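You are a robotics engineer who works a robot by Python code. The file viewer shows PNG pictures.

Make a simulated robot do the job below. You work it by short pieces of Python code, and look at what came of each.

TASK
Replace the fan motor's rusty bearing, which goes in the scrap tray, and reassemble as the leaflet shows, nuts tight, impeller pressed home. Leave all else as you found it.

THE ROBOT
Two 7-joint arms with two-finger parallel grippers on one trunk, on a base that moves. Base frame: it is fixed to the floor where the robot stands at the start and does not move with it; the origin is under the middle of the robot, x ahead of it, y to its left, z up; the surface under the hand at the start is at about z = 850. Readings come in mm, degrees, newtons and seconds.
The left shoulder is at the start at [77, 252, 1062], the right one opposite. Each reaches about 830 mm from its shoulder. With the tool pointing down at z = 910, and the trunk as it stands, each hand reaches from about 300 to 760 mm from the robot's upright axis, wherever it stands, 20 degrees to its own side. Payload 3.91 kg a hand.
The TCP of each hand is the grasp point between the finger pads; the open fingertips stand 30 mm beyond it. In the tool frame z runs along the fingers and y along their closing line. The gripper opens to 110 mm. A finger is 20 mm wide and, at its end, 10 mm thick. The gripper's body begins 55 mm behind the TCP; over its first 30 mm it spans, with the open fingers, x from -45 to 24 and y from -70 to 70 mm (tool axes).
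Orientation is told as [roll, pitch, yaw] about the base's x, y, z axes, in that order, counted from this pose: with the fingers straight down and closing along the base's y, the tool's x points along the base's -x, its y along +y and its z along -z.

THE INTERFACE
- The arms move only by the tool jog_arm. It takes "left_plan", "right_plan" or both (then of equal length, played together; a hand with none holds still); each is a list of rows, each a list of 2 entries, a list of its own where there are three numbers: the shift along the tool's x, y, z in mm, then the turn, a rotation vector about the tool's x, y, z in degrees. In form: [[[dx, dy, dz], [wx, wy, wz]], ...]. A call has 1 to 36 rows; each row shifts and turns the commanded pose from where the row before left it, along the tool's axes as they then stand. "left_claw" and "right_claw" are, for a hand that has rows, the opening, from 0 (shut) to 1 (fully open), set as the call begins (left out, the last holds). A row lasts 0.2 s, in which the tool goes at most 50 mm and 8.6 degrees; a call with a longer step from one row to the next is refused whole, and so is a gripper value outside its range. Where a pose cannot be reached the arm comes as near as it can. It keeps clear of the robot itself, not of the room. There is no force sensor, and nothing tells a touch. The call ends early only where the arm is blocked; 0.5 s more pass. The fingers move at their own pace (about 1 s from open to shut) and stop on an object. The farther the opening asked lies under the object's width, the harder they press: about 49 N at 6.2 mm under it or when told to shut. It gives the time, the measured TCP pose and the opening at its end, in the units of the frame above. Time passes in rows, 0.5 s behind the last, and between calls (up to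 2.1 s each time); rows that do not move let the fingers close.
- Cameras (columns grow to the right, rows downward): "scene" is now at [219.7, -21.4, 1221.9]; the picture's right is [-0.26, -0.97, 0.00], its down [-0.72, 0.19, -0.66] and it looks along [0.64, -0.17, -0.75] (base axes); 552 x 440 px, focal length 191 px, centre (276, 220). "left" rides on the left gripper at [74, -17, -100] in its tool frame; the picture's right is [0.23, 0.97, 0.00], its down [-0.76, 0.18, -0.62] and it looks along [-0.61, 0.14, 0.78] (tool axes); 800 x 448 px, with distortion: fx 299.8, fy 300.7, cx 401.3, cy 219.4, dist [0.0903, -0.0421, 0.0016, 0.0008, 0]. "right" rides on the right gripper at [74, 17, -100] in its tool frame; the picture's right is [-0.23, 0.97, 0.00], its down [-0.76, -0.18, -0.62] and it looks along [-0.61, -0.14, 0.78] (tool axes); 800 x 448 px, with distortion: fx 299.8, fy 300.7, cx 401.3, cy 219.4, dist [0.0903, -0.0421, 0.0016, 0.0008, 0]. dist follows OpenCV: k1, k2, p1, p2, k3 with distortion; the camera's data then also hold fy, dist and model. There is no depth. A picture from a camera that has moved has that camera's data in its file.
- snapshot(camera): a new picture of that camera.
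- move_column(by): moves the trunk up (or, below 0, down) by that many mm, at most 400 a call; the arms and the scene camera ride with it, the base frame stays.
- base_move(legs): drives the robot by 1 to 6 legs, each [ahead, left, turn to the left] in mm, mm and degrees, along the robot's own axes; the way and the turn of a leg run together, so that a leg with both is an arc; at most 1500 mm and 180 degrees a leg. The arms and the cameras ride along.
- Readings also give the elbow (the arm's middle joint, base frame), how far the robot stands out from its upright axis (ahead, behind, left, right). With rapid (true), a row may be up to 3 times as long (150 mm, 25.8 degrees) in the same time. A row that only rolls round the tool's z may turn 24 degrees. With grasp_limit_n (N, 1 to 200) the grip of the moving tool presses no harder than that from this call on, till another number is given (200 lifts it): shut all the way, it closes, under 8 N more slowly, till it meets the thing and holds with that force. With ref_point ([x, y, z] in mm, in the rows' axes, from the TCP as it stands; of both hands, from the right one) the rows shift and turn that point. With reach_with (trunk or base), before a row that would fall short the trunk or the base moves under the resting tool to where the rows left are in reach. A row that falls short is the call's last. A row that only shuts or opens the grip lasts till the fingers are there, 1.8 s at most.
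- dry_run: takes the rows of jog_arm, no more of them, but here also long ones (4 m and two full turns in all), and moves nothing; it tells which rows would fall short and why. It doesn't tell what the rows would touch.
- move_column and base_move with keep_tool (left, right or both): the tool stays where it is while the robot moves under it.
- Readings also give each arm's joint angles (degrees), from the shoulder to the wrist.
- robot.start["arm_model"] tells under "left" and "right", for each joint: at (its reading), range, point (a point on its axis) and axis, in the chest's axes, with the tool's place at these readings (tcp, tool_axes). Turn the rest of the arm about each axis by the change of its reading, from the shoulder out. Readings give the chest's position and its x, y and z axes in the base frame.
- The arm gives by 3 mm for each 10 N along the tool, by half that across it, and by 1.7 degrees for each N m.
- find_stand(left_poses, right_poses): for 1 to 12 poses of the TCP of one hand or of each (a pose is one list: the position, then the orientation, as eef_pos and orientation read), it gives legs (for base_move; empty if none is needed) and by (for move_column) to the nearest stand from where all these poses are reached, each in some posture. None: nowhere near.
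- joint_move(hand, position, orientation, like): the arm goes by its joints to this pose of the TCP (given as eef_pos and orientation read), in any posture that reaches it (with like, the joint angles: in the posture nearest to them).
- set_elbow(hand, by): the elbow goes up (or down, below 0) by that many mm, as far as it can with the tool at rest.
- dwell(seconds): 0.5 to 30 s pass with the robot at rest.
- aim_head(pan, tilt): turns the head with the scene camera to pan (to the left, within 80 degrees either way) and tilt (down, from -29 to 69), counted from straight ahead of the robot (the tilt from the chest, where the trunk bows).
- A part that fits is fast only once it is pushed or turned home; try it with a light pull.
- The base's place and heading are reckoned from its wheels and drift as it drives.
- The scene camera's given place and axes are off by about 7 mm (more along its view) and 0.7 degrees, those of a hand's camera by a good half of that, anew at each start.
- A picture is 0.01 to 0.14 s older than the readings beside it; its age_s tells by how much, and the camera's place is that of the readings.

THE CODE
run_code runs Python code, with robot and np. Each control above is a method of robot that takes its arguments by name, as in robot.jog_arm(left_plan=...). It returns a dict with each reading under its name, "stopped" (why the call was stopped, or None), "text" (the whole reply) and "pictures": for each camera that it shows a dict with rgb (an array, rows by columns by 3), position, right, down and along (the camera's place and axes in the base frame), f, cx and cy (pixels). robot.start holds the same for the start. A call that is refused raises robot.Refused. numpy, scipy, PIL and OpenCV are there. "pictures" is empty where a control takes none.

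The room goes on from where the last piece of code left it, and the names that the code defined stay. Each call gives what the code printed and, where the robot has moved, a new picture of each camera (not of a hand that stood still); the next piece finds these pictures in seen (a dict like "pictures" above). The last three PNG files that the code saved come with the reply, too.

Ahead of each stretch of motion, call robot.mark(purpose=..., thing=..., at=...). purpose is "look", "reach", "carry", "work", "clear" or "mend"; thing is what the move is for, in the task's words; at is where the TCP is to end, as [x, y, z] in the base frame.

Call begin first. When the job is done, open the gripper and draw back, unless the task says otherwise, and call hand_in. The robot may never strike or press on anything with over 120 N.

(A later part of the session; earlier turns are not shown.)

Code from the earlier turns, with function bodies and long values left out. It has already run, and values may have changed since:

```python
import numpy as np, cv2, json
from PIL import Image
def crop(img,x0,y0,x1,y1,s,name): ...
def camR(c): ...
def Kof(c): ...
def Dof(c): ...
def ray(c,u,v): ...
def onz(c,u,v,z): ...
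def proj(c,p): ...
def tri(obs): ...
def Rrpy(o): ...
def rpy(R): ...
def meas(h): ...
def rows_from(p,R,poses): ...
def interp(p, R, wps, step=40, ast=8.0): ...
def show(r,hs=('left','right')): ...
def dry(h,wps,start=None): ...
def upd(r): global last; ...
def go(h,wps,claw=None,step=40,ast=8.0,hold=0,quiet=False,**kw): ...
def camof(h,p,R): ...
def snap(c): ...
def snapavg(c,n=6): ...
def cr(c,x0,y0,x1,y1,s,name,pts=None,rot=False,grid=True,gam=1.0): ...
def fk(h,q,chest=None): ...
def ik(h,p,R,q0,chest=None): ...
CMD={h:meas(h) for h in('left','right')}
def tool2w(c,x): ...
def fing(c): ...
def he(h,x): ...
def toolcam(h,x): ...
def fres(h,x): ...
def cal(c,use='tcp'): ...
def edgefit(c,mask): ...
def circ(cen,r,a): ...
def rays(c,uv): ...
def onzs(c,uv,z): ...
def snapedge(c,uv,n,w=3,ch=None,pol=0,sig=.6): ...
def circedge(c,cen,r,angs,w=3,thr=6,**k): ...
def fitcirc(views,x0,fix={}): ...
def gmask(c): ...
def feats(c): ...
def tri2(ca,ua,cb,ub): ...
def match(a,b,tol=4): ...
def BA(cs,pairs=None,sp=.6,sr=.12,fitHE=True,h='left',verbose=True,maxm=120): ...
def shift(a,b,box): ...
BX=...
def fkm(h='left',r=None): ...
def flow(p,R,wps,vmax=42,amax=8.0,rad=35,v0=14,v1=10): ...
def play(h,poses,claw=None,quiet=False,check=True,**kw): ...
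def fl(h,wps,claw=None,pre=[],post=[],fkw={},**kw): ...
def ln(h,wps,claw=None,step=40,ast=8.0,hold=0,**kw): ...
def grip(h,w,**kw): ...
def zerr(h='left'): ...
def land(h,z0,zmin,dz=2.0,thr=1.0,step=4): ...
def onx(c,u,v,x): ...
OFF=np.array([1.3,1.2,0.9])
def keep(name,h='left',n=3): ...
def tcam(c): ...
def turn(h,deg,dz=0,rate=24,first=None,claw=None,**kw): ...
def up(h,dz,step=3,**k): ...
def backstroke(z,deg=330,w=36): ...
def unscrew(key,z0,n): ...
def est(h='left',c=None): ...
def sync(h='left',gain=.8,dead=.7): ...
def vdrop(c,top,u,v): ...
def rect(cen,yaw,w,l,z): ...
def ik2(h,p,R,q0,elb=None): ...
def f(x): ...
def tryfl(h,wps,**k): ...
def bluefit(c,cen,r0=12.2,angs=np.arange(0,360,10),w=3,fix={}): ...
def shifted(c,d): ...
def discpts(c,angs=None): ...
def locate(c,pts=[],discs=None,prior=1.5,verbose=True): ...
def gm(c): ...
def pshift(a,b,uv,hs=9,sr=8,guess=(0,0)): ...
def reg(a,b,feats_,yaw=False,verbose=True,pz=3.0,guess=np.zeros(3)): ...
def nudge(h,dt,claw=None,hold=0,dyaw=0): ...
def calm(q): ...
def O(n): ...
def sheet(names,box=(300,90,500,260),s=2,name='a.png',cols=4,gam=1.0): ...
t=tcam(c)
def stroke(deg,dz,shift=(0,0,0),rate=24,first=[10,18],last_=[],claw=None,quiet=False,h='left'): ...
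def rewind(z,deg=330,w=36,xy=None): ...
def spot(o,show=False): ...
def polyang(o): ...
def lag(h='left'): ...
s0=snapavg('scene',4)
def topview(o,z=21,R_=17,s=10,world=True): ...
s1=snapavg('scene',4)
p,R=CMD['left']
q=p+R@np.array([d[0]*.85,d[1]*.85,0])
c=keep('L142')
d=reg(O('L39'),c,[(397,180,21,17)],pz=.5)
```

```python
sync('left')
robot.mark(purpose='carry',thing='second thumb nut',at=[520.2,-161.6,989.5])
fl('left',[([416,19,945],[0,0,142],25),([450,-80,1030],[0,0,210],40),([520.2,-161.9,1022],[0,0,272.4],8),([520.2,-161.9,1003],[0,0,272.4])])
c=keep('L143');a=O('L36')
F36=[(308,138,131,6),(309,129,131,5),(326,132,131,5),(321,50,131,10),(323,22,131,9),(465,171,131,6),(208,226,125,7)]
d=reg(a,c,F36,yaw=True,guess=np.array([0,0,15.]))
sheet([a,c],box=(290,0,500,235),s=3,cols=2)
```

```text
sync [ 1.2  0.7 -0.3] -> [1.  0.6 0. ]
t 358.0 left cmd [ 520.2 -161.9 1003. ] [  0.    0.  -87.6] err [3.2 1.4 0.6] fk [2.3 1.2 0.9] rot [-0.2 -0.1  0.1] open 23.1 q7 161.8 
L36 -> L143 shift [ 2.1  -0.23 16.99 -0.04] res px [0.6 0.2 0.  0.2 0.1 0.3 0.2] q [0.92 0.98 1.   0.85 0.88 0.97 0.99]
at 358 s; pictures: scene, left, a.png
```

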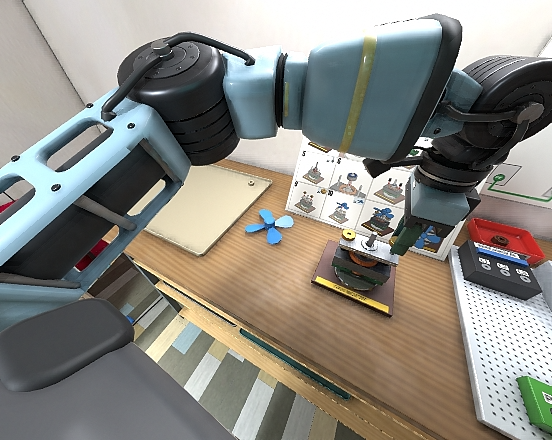

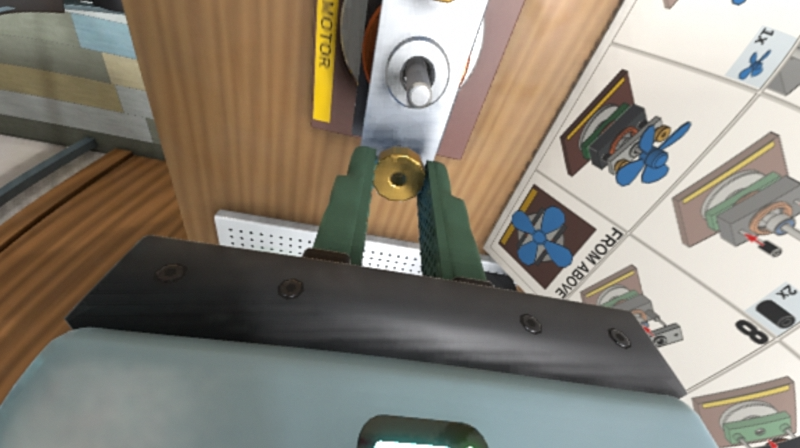

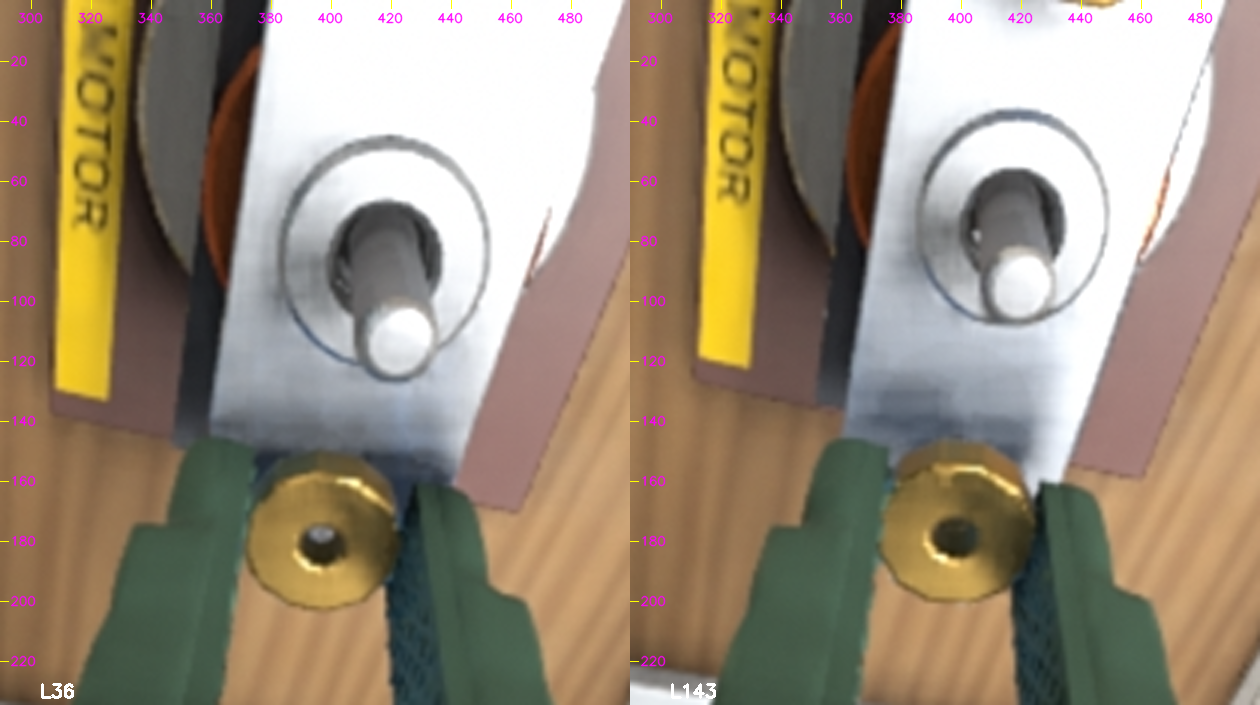

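```python
print(onz(t,421.5,113.5,1.5),onz(t,419.5,94.8,18))
p,R=CMD['left'];q=p+R@np.array([0.7,0,0])
ln('left',[([q[0],q[1],998],[0,0,272.4],5),([q[0],q[1],988.0],[0,0,272.4],2.5)],check=False)
c=keep('L144')
d=reg(a,c,F36,yaw=True,guess=np.array([1,0,4.]))
sheet([a,c],box=(290,0,500,235),s=3,cols=2)
```

```text
[39.63  0.01  1.5 ] [40.66 -0.21 18.  ]
t 359.5 left cmd [ 520.2 -161.2  988. ] [  0.    0.  -87.6] err [ 1.5 -0.7  2.2] fk [2.6 0.5 2.3] rot [-0.4 -0.  -0.1] open 23.1 q7 162.4 
L36 -> L144 shift [ 3.38  0.24  2.78 -0.23] res px [0.2 0.3 0.2 0.  0.  0.4 0.6] q [0.96 0.99 1.   0.97 0.96 0.97 0.98]
at 360 s; pictures: scene, left, a.png
```

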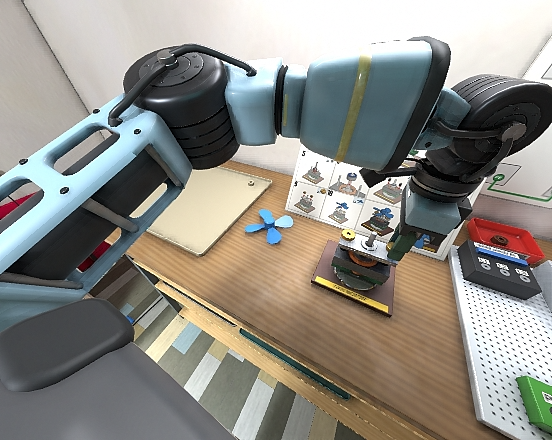

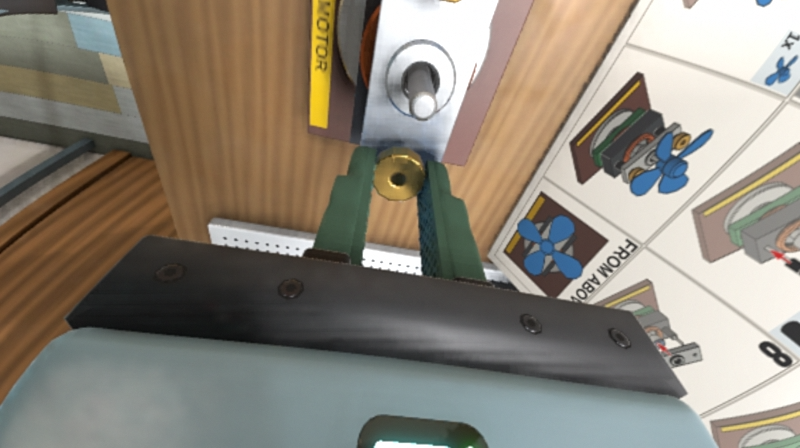

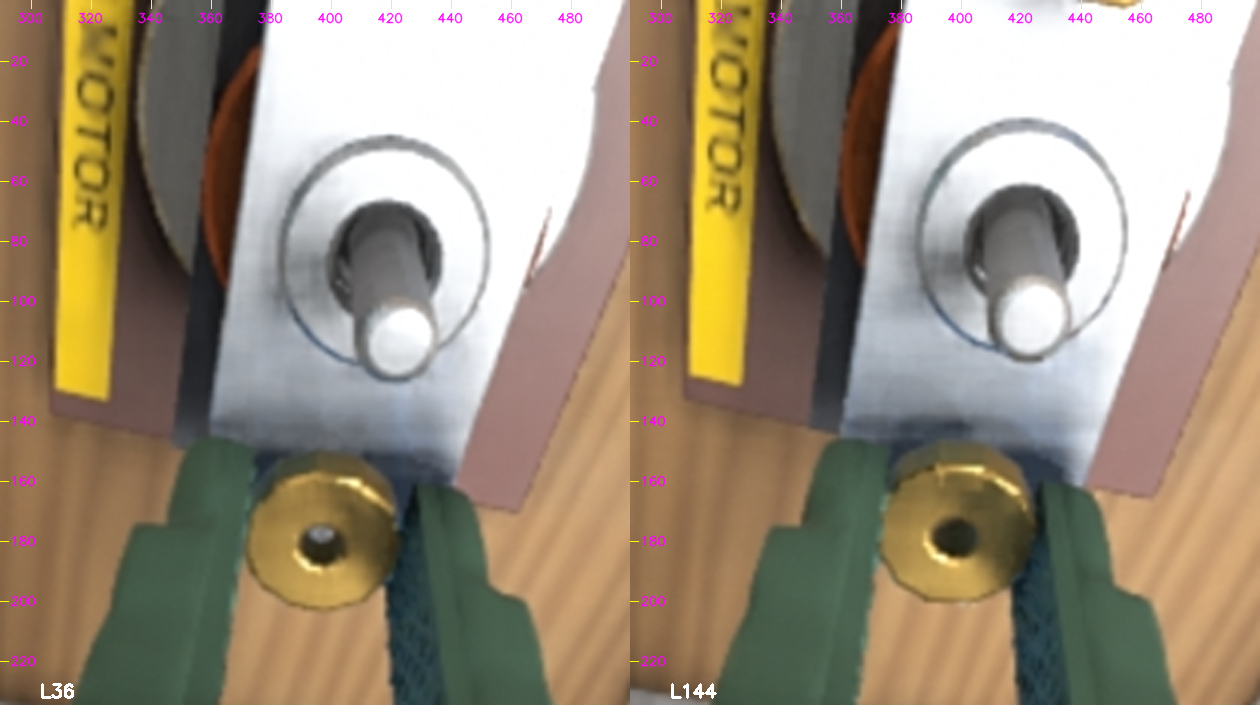

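```python
print(onz(t,423,106,4.3))
robot.mark(purpose='work',thing='second thumb nut',at=[520.2,-161,987])
p,R=CMD['left']
sh=R@np.array([1.0,0.1,0])+[0,0,-0.5]
ln('left',[(p+sh,[0,0,272.4])],check=False)
stroke(-330,-0.8)
c=keep('L145')
up('left',4.5,step=2.3)
c2=keep('L146')
F37=[(297,76,134,6),(313,87,134,6),(596,38,134,6),(108,107,130,7),(351,15,134,9)]
d=reg(c,c2,F37,yaw=True)
sheet(['L37',c,c2],box=(345,100,455,235),s=4,cols=3)
```

```text
[41.24  0.24  4.3 ]
t 360.0 left cmd [ 520.2 -160.2  987.5] [  0.    0.  -87.6] err [ 1.5 -1.6  2.8] fk [ 3.1 -0.3  3. ] rot [-0.4 -0.1 -0.1] open 23.1 q7 162.4 
t 363.5 left cmd [ 520.2 -160.2  986.7] [  0.    0.  -57.6] err [ 1.6 -0.5  2.8] fk [ 3.2 -0.4  3.2] rot [-0.6 -0.3 -0.2] open 23.1 q7 -164.4 
t 363.9 left cmd [ 520.2 -160.2  991.2] [  0.    0.  -57.6] err [ 1.6 -0.5 -1.7] fk [ 3.3 -0.4 -1.5] rot [-0.6 -0.2 -0.4] open 23.1 q7 -164.5 
L145 -> L146 shift [-0.14  0.07  0.24 -0.14] res px [0.  0.1 0.  0.  0.1] q [0.99 1.   0.99 0.98 0.99]
at 364 s; pictures: scene, left, a.png
```

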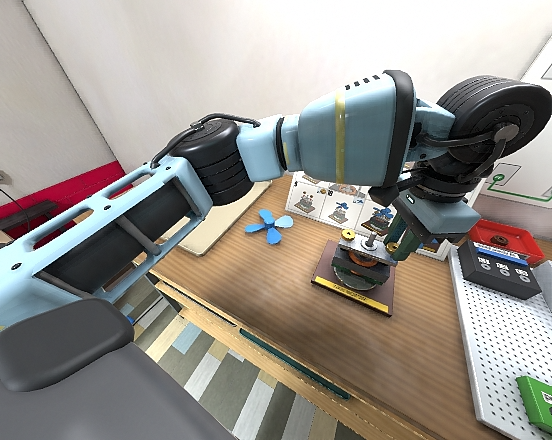

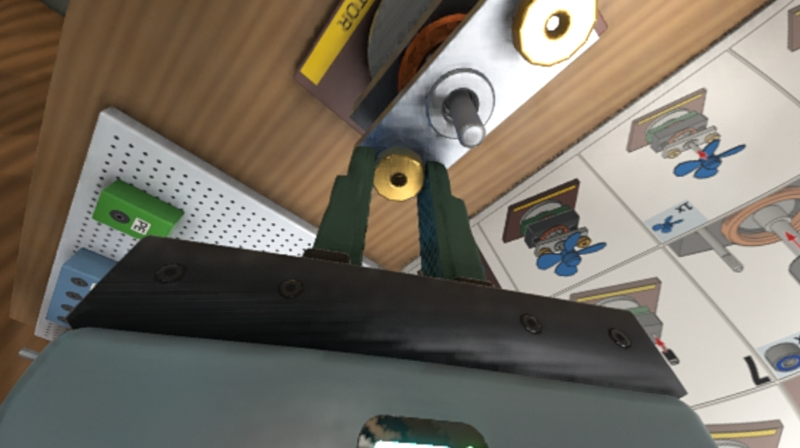

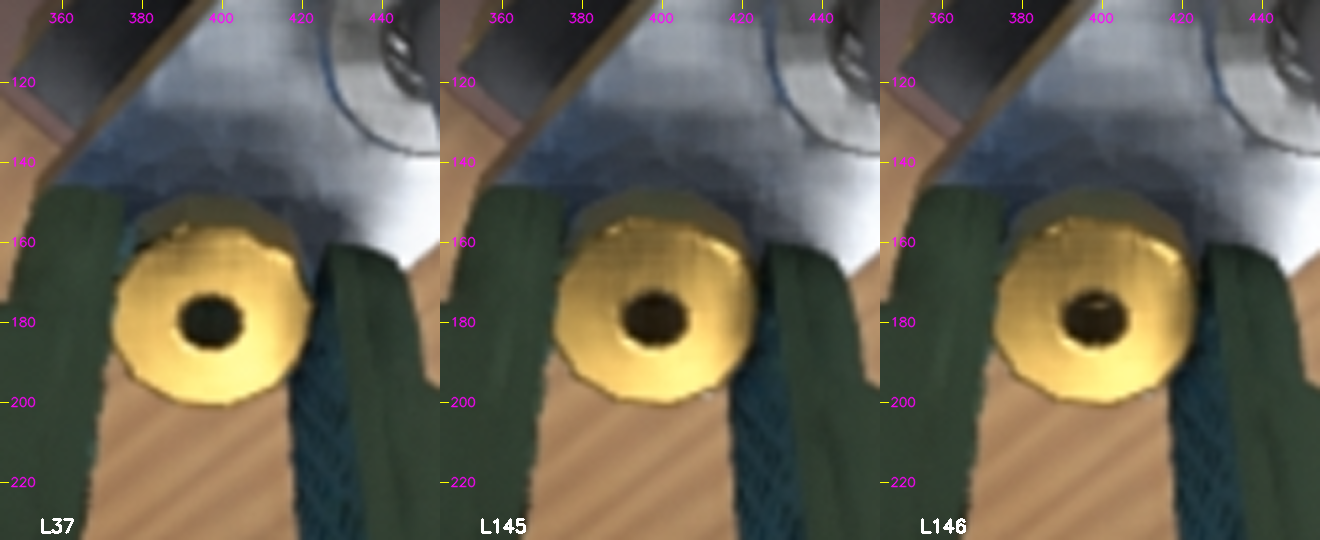

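```python
rewind(988.2,xy=[520.0,-161.4])
c=keep('L147');print(spot(c))
stroke(-330,-0.8)
c2=keep('L148');print(spot(c2))
e=zerr('left');print(e)
rewind(988.2-np.clip(e,-2.5,1),xy=CMD['left'][0][:2])
c3=keep('L149');print(spot(c3))
stroke(-330,-0.8)
c4=keep('L150');print(spot(c4))
sheet([c,c2,c3,c4],box=(355,135,440,215),s=4,cols=4,gam=.7)
```

```text
t 368.7 left cmd [ 520.  -161.4  988.2] [  0.    0.  -87.6] err [1.6 1.3 0.2] fk [ 1.2  1.1 -0.7] rot [0.1 0.  0.3] open 24.5 q7 162.8 
(np.float64(397.5), np.float64(190.6), np.float64(12.0), 32)
t 372.2 left cmd [ 520.  -161.4  987.4] [  0.    0.  -57.6] err [1.7 0.9 0.5] fk [ 1.3  3.1 -0.3] rot [ 0.3  0.2 -0. ] open 24.5 q7 -164.4 
(np.float64(396.8), np.float64(191.0), np.float64(9.8), 58)
-0.033118562038339405
t 376.9 left cmd [ 520.  -161.4  988.2] [  0.    0.  -87.6] err [1.5 1.3 0.8] fk [1.1 2.6 0.3] rot [ 0.1 -0.1  0.3] open 24.4 q7 162.9 
(np.float64(398.0), np.float64(188.5), np.float64(9.3), 66)
t 380.3 left cmd [ 520.  -161.4  987.4] [  0.    0.  -57.6] err [ 2.2  1.1 -0.3] fk [3.  2.1 0.6] rot [ 0.1 -0.   0.2] open 24.4 q7 -164.0 
(np.float64(397.1), np.float64(189.0), np.float64(8.9), 146)
at 380 s; pictures: scene, a.png
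```

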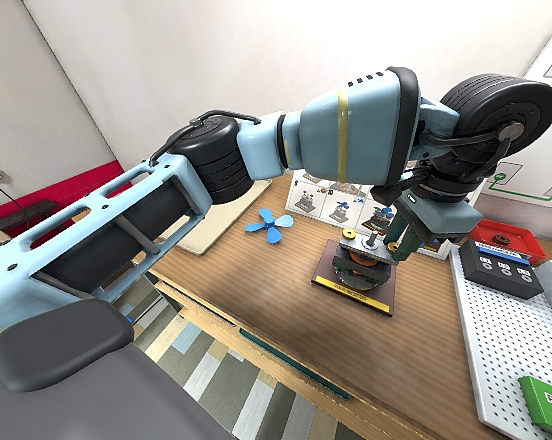

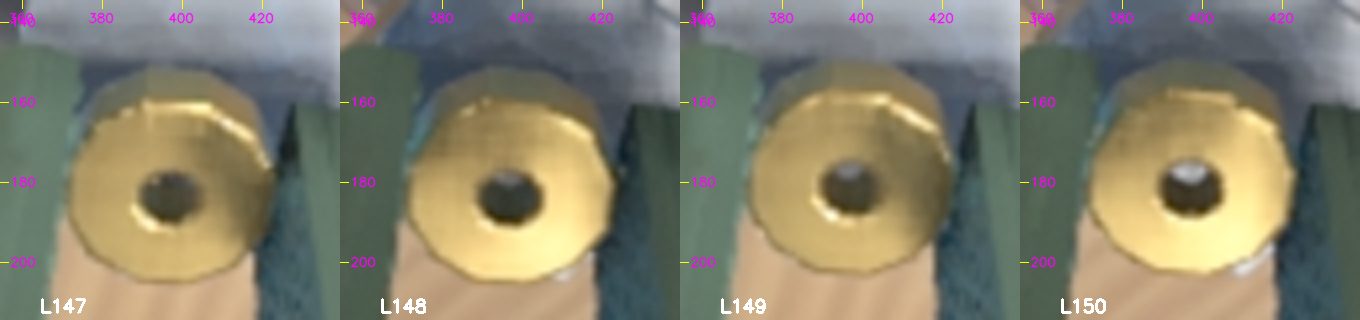

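```python
rewind(987.3)
c=keep('L151');print(spot(c))
stroke(-330,-0.8,last_=[16,10])
c2=keep('L152');print(spot(c2),lag())
sheet([c,c2,'L35'],box=(355,135,440,215),s=4,cols=3,gam=.7)
```

```text
t 385.1 left cmd [ 520.  -161.4  987.3] [  0.    0.  -87.6] err [ 1.1  2.7 -0.3] fk [ 1.3  0.8 -0.2] rot [ 0.  -0.2  0.1] open 23.0 q7 163.1 
(np.float64(397.8), np.float64(189.8), np.float64(8.9), 104)
t 388.7 left cmd [ 520.  -161.4  986.5] [  0.    0.  -57.6] err [ 1.   2.6 -0.4] fk [ 0.8  0.7 -0.4] rot [0.  0.  0.2] open 23.0 q7 -164.0 
(np.float64(397.0), np.float64(190.2), np.float64(8.3), 192) (np.float64(0.19999999999979148), np.float64(0.12702844401902436))
at 389 s; pictures: scene, a.png
```

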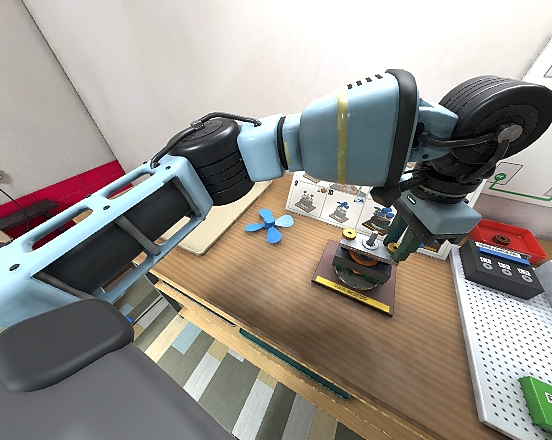

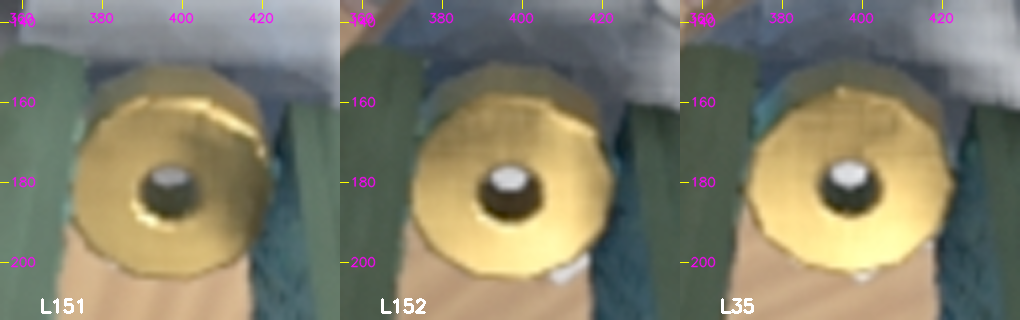

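```python
rewind(987.4,deg=300)
c=keep('L153');pics=[c];s0=snapavg('scene',4)
stroke(-140,-0.35,last_=[16,10])
c=keep('L154');pics.append(c);l=lag();print(l,spot(c))
for i in range(3):
    if l[0]>0.75: break
    stroke(-26,-0.07,first=[9],last_=[7])
    c=keep('L%d'%(155+i));pics.append(c);l=lag();print(l,spot(c))
sheet(pics,box=(355,135,440,215),s=3,cols=5,gam=.7)
```

```text
t 393.0 left cmd [ 520.  -161.4  987.4] [   0.     0.  -117.6] err [ 0.5  2.9 -1.5] fk [-1.7  3.4 -0. ] rot [0.  0.3 0.4] open 24.3 q7 134.2 
t 395.0 left cmd [ 520.  -161.4  987. ] [  0.    0.  102.4] err [-2.3 -0.8 -0.8] fk [-0.3 -1.1 -1.7] rot [-0.2  0.4  0.6] open 24.2 q7 -3.9 
(np.float64(0.5996483448921006), np.float64(0.4905186938959571)) (np.float64(395.6), np.float64(192.0), np.float64(6.9), 85)
t 396.1 left cmd [ 520.  -161.4  987. ] [ 0.   0.  76.4] err [-2.2  1.4 -0.8] fk [-0.4  0.1 -1. ] rot [-0.1  0.5  0.4] open 24.5 q7 -29.9 
(np.float64(0.39912439073993766), np.float64(0.44369883925496273)) (np.float64(396.6), np.float64(190.2), np.float64(7.1), 181)
t 397.0 left cmd [ 520.  -161.4  986.9] [ 0.   0.  50.4] err [-0.6  2.3 -0.4] fk [-0.4  2.  -1.3] rot [-0.   0.4 -0.1] open 23.1 q7 -56.3 
(np.float64(-0.10078494123911064), np.float64(0.008364572001061861)) (np.float64(397.4), np.float64(187.0), np.float64(7.7), 209)
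t 398.1 left cmd [ 520.  -161.4  986.8] [ 0.   0.  24.4] err [-0.2  2.4 -1. ] fk [ 1.1  2.  -0.7] rot [0.1 0.2 1.1] open 23.7 q7 -81.2 
(np.float64(1.0998240708950364), np.float64(1.0597841619432942)) (np.float64(398.3), np.float64(184.0), np.float64(7.3), 247)
at 398 s; pictures: scene, left, a.png
```

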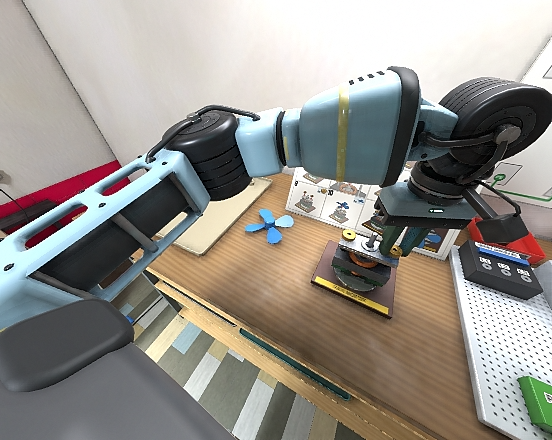

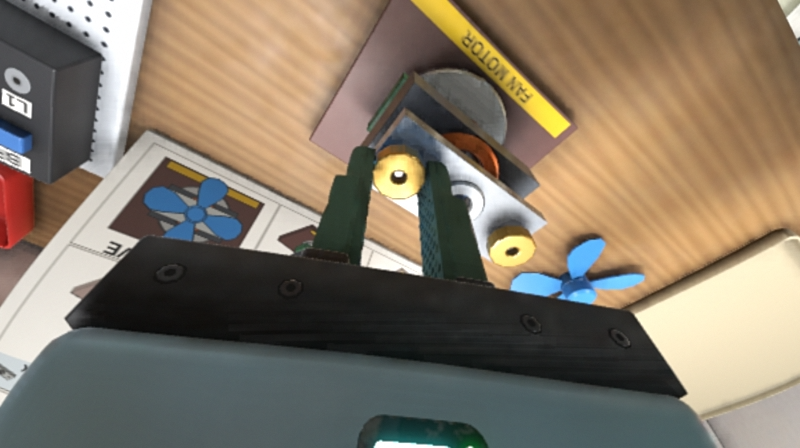

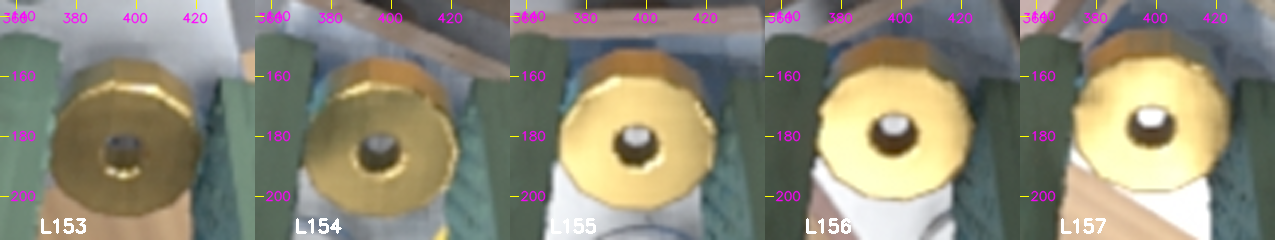

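```python
ims=[]
for n in ['L153','L154','L155','L156','L157','L35']:
    im=topview(O(n),s=10,R_=16)
    for a_ in range(0,360,30):
        x,y=np.cos(np.radians(a_)),np.sin(np.radians(a_));cv2.line(im,(int(160+x*140),int(160+y*140)),(int(160+x*155),int(160+y*155)),(255,0,0),1)
    ims.append(im)
Image.fromarray(np.vstack([np.hstack(ims[:3]),np.hstack(ims[3:])])).resize((1440,960),Image.BICUBIC).save('a.png')
s1=snapavg('scene',4)
for k in ['plateL','plateR','leaf']: print(k,shift(s0,s1,BX[k]))
```

```text
plateL (array([-0.27,  0.46]), 0.98)
plateR (array([-0.84,  0.27]), 0.98)
leaf (array([-0.08,  0.56]), 0.92)
at 398 s; pictures: a.png
```

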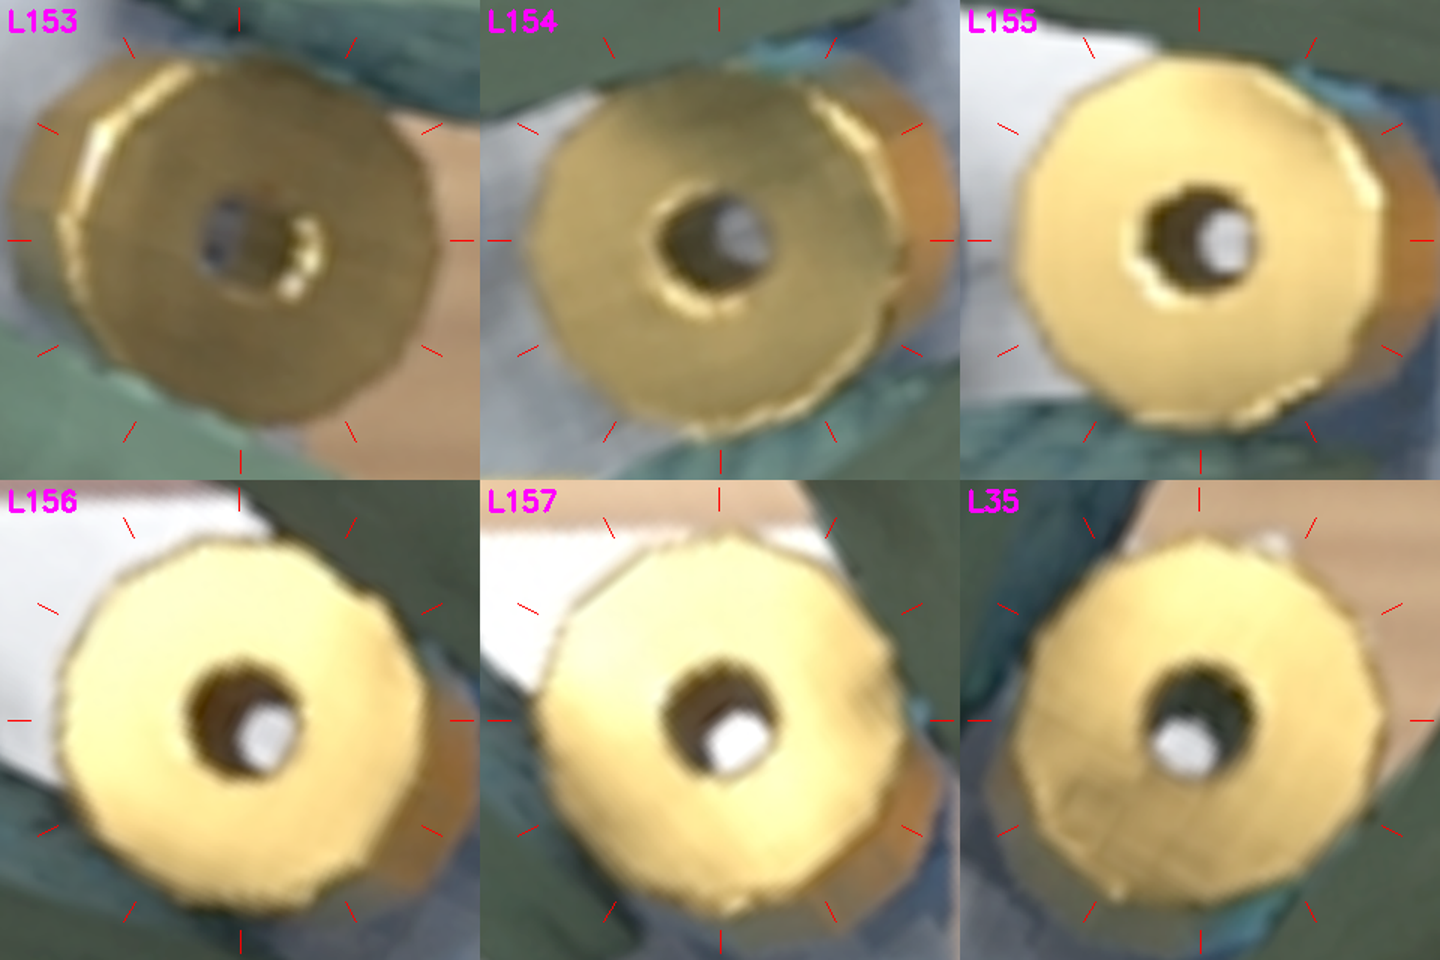

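```python
c=O('L157');c['m2']=((meas('left')[0]+fkm('left')[0])/2-OFF,meas('left')[1])
cc=cal(c,'m2')
print('corners',onz(cc,310,139,857),onz(cc,576,127,857))
for n,pts in [('L36',[(308,138),(465,171)]),('L58',[(318,13),(495,60)]),('L52',[(314,124),(460,156)])]:
    o=O(n);o['m2']=(o['meas'][0]-OFF,o['meas'][1]);print(n,[onz(cal(o,'m2'),u,v,857).round(1) for u,v in pts])
cr(c,290,100,600,160,5,'a.png')
t=tcam(c)
print('nut in tool',onz(t,398.3,177,21))
for u,v in [(391.5,156.5),(406,157.5)]:
    x=onz(t,u,v,21)-onz(t,397,179.5,21);print(np.degrees(np.arctan2(x[1],x[0])))
```

```text
corners [ 584.   -198.85  857.  ] [448.7  -41.86 857.  ]
L36 [array([ 458.2, -206.9,  857. ]), array([ 592.3, -201.2,  857. ])]
L58 [array([ 586.7, -196.7,  857. ]), array([ 456.2, -202.9,  857. ])]
L52 [array([580.2, -37.2, 857. ]), array([447.8, -42.7, 857. ])]
nut in tool [ 2.43  0.09 21.  ]
-24.144169393892017
7.052716768941059
at 398 s; pictures: a.png
```

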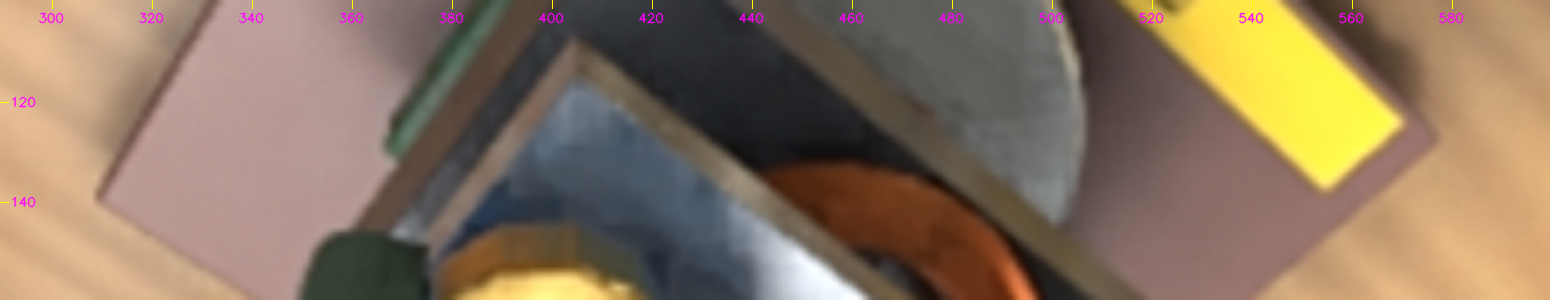

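```python
p,R=CMD['left']
grip('left',36)
fl('left',[([p[0]-1.5,p[1]-0.3,987.2],[0,0,73.5])],fkw=dict(vmax=10)) if False else stroke(49.1,0.4,shift=(-1.5,-0.3,0),first=[12],last_=[14])
c=keep('L158');print(spot(c),onz(t,spot(c)[0],spot(c)[1]-7.2,21))
sheet([c],box=(355,135,440,215),s=7,cols=1,gam=.7)
```

```text
t 398.7 left cmd [ 520.  -161.4  986.8] [ 0.   0.  24.4] err [ 2.4 -0.9 -0.3] fk [ 1.8 -1.5  0.3] rot [-0.6 -0.4 -0.1] open 35.4 q7 -82.3 
t 399.8 left cmd [ 518.5 -161.7  987.2] [ 0.   0.  73.5] err [ 0.9  1.6 -1.1] fk [ 1.4  1.5 -0.2] rot [-0.2 -0.2  0.5] open 35.7 q7 -32.7 
(np.float64(401.3), np.float64(187.9), np.float64(7.2), 193) [ 0.79  1.91 21.  ]
at 400 s; pictures: scene, left, a.png
```

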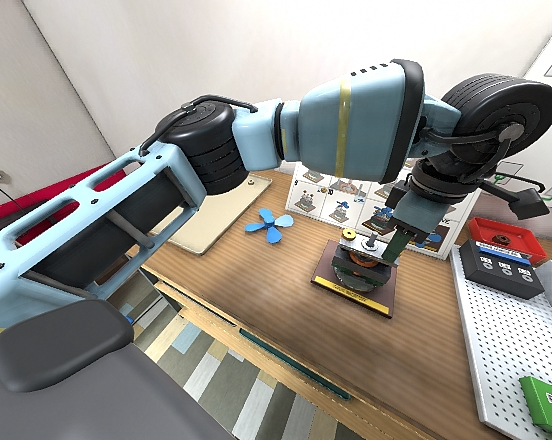

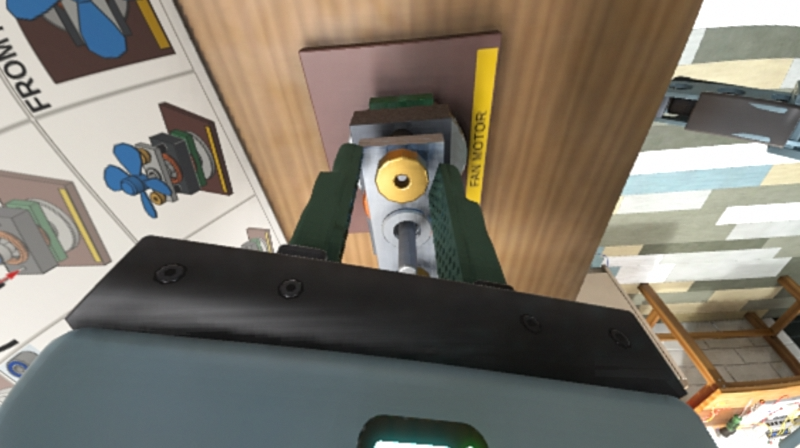

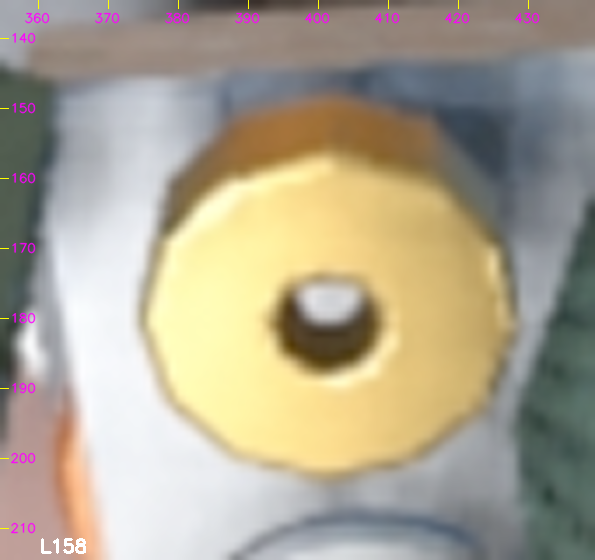

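```python
nudge('left',[0.5,1.7,0]);grip('left',0)
c1=keep('L159');print(lag(),spot(c1))
stroke(-22,0,first=[7],last_=[7])
c2=keep('L160');print(lag(),spot(c2))
def tv(names,name='a.png'):
    ims=[]
    for n in names:
        im=topview(O(n),s=10,R_=16)
        for a_ in range(0,360,30):
            x,y=np.cos(np.radians(a_)),np.sin(np.radians(a_));cv2.line(im,(int(160+x*140),int(160+y*140)),(int(160+x*155),int(160+y*155)),(255,0,0),1)
        ims.append(cv2.resize(im,None,fx=1.4,fy=1.4,interpolation=cv2.INTER_CUBIC))
    Image.fromarray(np.hstack(ims)).save(name)
tv(['L158','L159','L160'])
sheet(['L158','L159','L160'],box=(355,135,440,215),s=5,cols=3,gam=.7,name='b.png')
```

```text
t 400.2 left cmd [ 516.7 -161.7  987.2] [ 0.   0.  73.5] err [ 0.5  2.8 -0.6] fk [ 1.1  1.3 -0.4] rot [-0.1 -0.2  0.3] open 35.7 q7 -32.4 
t 400.8 left cmd [ 516.7 -161.7  987.2] [ 0.   0.  73.5] err [ 0.5  2.9 -0.6] fk [ 1.2  1.3 -0.5] rot [-0.2 -0.2  0.4] open 23.4 q7 -32.2 
(np.float64(0.40017402522873874), np.float64(0.49141475862612205)) (np.float64(396.6), np.float64(188.2), np.float64(7.3), 239)
t 401.8 left cmd [ 516.7 -161.7  987.2] [ 0.   0.  51.5] err [ 0.7  3.1 -0.8] fk [ 1.4  1.6 -0.7] rot [-0.2 -0.1  0.5] open 24.9 q7 -54.2 
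(np.float64(0.5001738983040818), np.float64(0.4216251705032321)) (np.float64(396.7), np.float64(188.5), np.float64(7.5), 227)
at 402 s; pictures: scene, left, a.png, b.png
```

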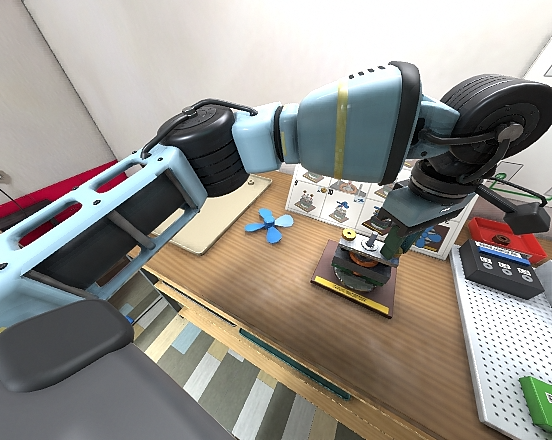

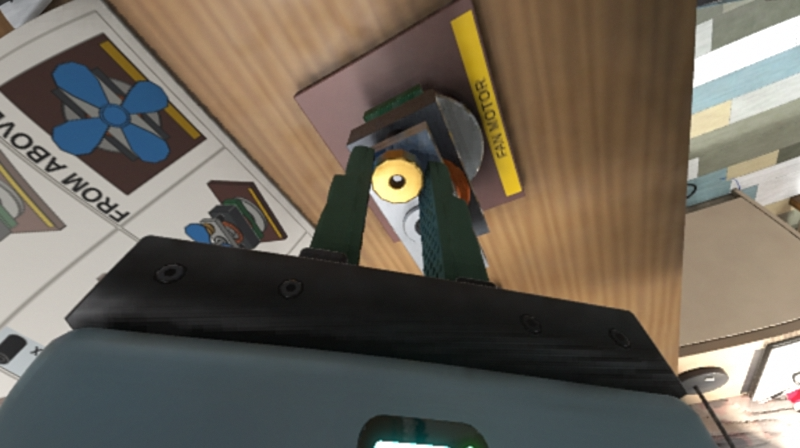

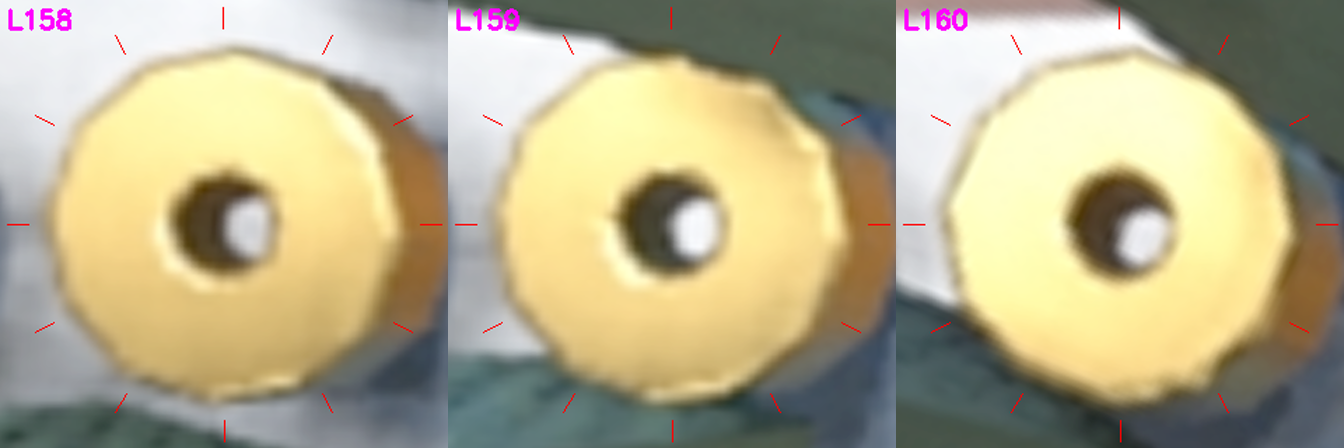

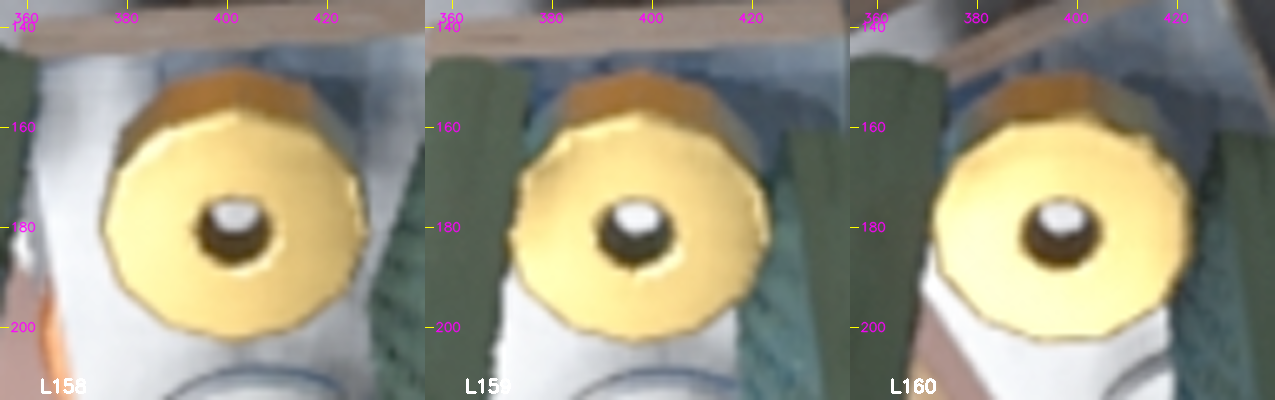

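```python
robot.mark(purpose='clear',thing='second thumb nut',at=[517,-161.7,1025])
grip('left',42)
c=keep('L161');print(spot(c))
names=['L6','L7','L8','L9','L10','L11','L12','L13','L14']
for n in names:
    o=O(n);print(n,o['cmd'][0].round(1),rpy(o['cmd'][1]).round(1),o['meas'][0],rpy(o['meas'][1]).round(1),o['open'])
sheet(names,box=(150,0,650,300),s=1,cols=3,name='a.png')
```

```text
t 402.5 left cmd [ 516.7 -161.7  987.2] [ 0.   0.  51.5] err [ 0.2  1.7 -0.1] fk [ 0.9  1.4 -0.9] rot [-0.2 -0.1 -0.1] open 41.7 q7 -54.6 
(np.float64(396.4), np.float64(189.5), np.float64(7.5), 209)
L6 [ 520.3 -121.6 1012. ] [  0.   0. -40.] [ 522.4 -119.7 1016.7] [  0.3  -0.3 -39.8] 45.5
L7 [ 519.5 -121.2 1017. ] [  0.   0. -40.] [ 521.5 -120.9 1016.2] [  0.2  -0.1 -39.9] 45.6
L8 [ 519.5 -121.2 1017. ] [  0.   0. -40.] [ 519.8 -118.4 1017.2] [  0.1  -0.1 -39.9] 28.2
L9 [ 519.5 -121.2 1022. ] [  0.   0. -40.] [ 521.  -119.1 1023. ] [  0.1  -0.1 -39.9] 28.2
L10 [ 519.5 -121.2 1031. ] [  0.   0. -40.] [ 521.6 -120.8 1032.2] [  0.1  -0.1 -39.9] 28.2
L11 [ 519.5 -121.2 1066. ] [  0.   0. -40.] [ 520.2 -119.3 1067.9] [  0.1  -0.1 -39.9] 28.2
L12 [555. 125. 903.] [0. 0. 3.] [555.7 126.5 904.1] [0.2 0.1 3. ] 28.2
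L13 [555. 125. 890.] [0. 0. 3.] [557.  127.2 892.4] [ 0.  -0.2  3. ] 28.2
L14 [555. 125. 892.] [0. 0. 3.] [554.  126.  893.1] [ 0.  -0.2  3. ] 42.3
at 403 s; pictures: scene, left, a.png
```

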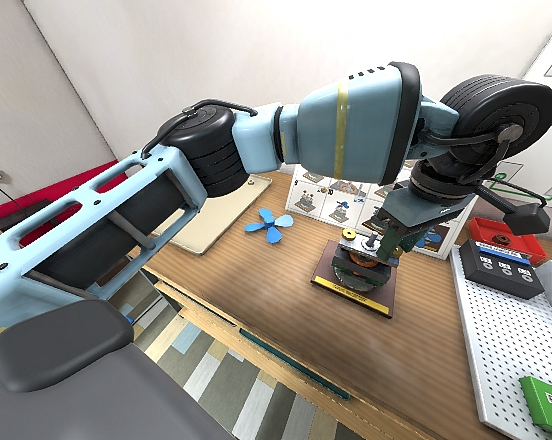

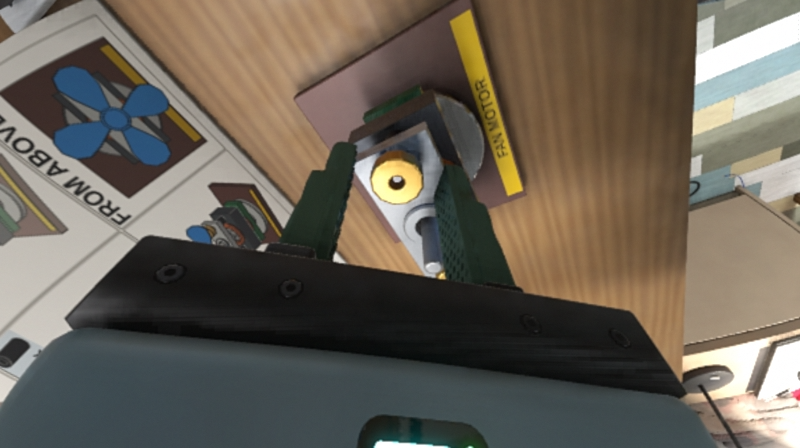

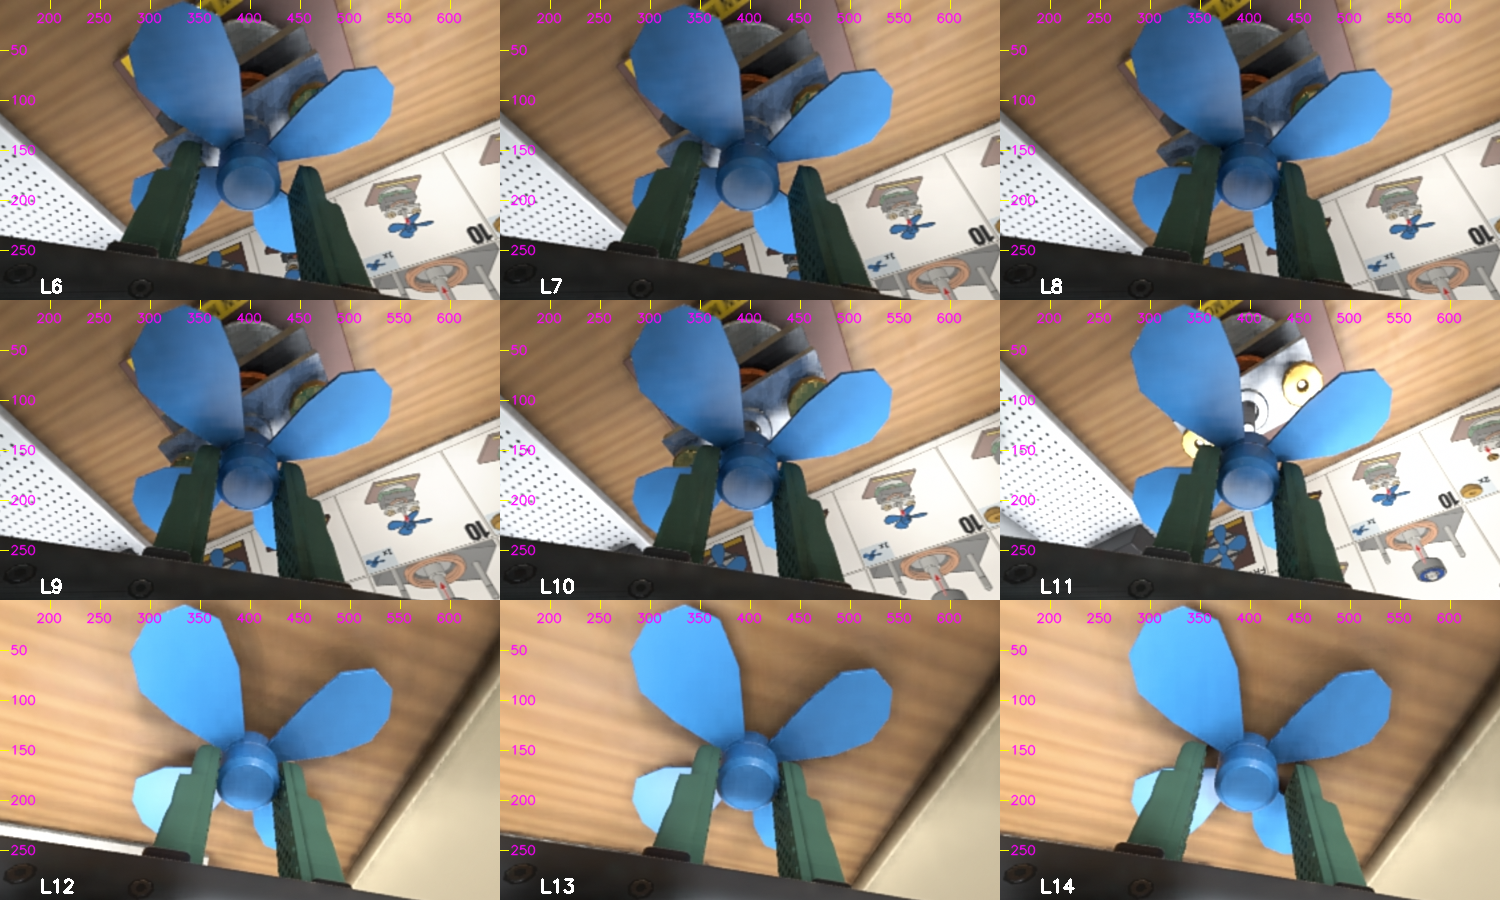

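```python
sync('left')
robot.mark(purpose='reach',thing='impeller',at=[555,125,892.5])
p=CMD['left'][0]
fl('left',[([p[0],p[1],1036],[0,0,50],20),([555,125,1025],[0,0,6],65),([555,125,935],[0,0,3],8),([555,125,915],[0,0,3])])
c=keep('L162')
FI=[(397,187,15,22),(283,50,33,8),(335,5,33,5),(388,66,33,7),(525,68,33,7),(542,88,33,7),(527,137,40,7)]
d=reg(O('L14'),c,FI,yaw=True,guess=np.array([0,0,23.]),pz=1.5)
sheet(['L14',c],box=(250,0,560,270),s=2,cols=2)
```

```text
sync [-0.5  0.6 -1.9] -> [ 0.   0.  -1.5]
t 405.6 left cmd [555. 125. 915.] [0. 0. 3.] err [1.6 1.6 1.5] fk [1.5 2.2 1.3] rot [-0.2  0.2  0.2] open 41.7 q7 -128.0 
L14 -> L162 shift [ 0.19 -0.09 23.83  0.4 ] res px [0.5 0.3 6.8 0.6 0.8 0.4 0.7] q [0.51 1.   0.8  0.99 0.99 0.99 0.99]
at 406 s; pictures: scene, left, a.png
```

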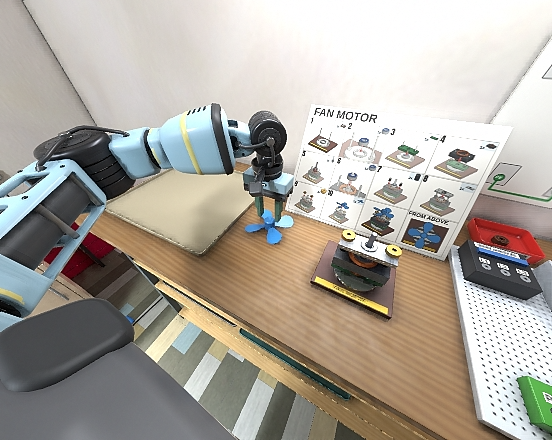

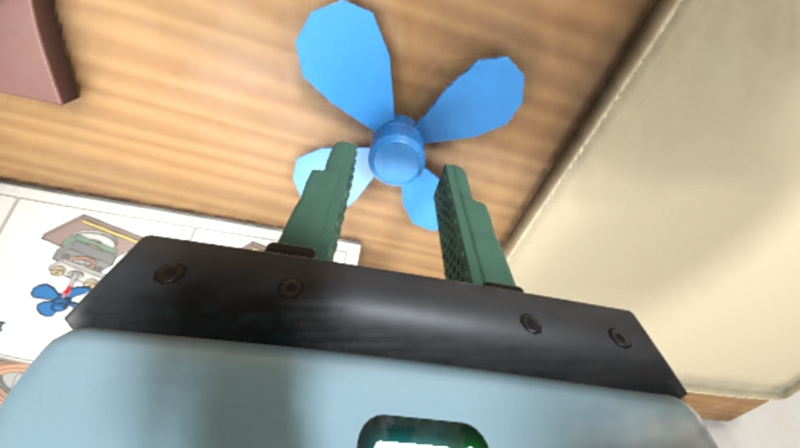

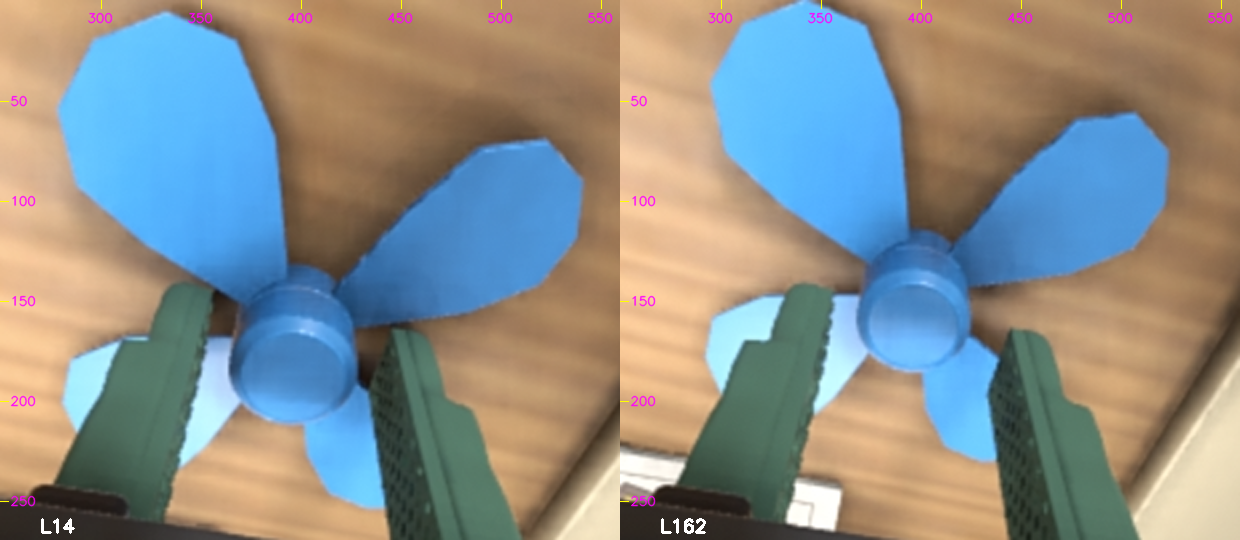

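```python
ln('left',[([555,125,897],[0,0,3],9),([555,125,892.2],[0,0,3],5)],check=False)
grip('left',0)
c=keep('L163')
dh=reg(O('L13'),c,FI,yaw=True,pz=1.5)
```

```text
t 406.6 left cmd [555.  125.  892.2] [0. 0. 3.] err [ 1.5  1.3 -0.6] fk [0.8 1.3 1.2] rot [-0.2  0.2  0.2] open 41.7 q7 -127.8 
t 407.1 left cmd [555.  125.  892.2] [0. 0. 3.] err [ 1.4  1.4 -0.6] fk [0.5 1.4 0.3] rot [-0.2  0.2  0.2] open 28.5 q7 -127.8 
L13 -> L163 shift [-0.72  0.03 -0.59  0.21] res px [0.1 0.1 0.1 0.1 0.1 0.2 0.3] q [0.94 1.   0.99 1.   0.99 1.   0.99]
at 407 s; pictures: scene, left
```

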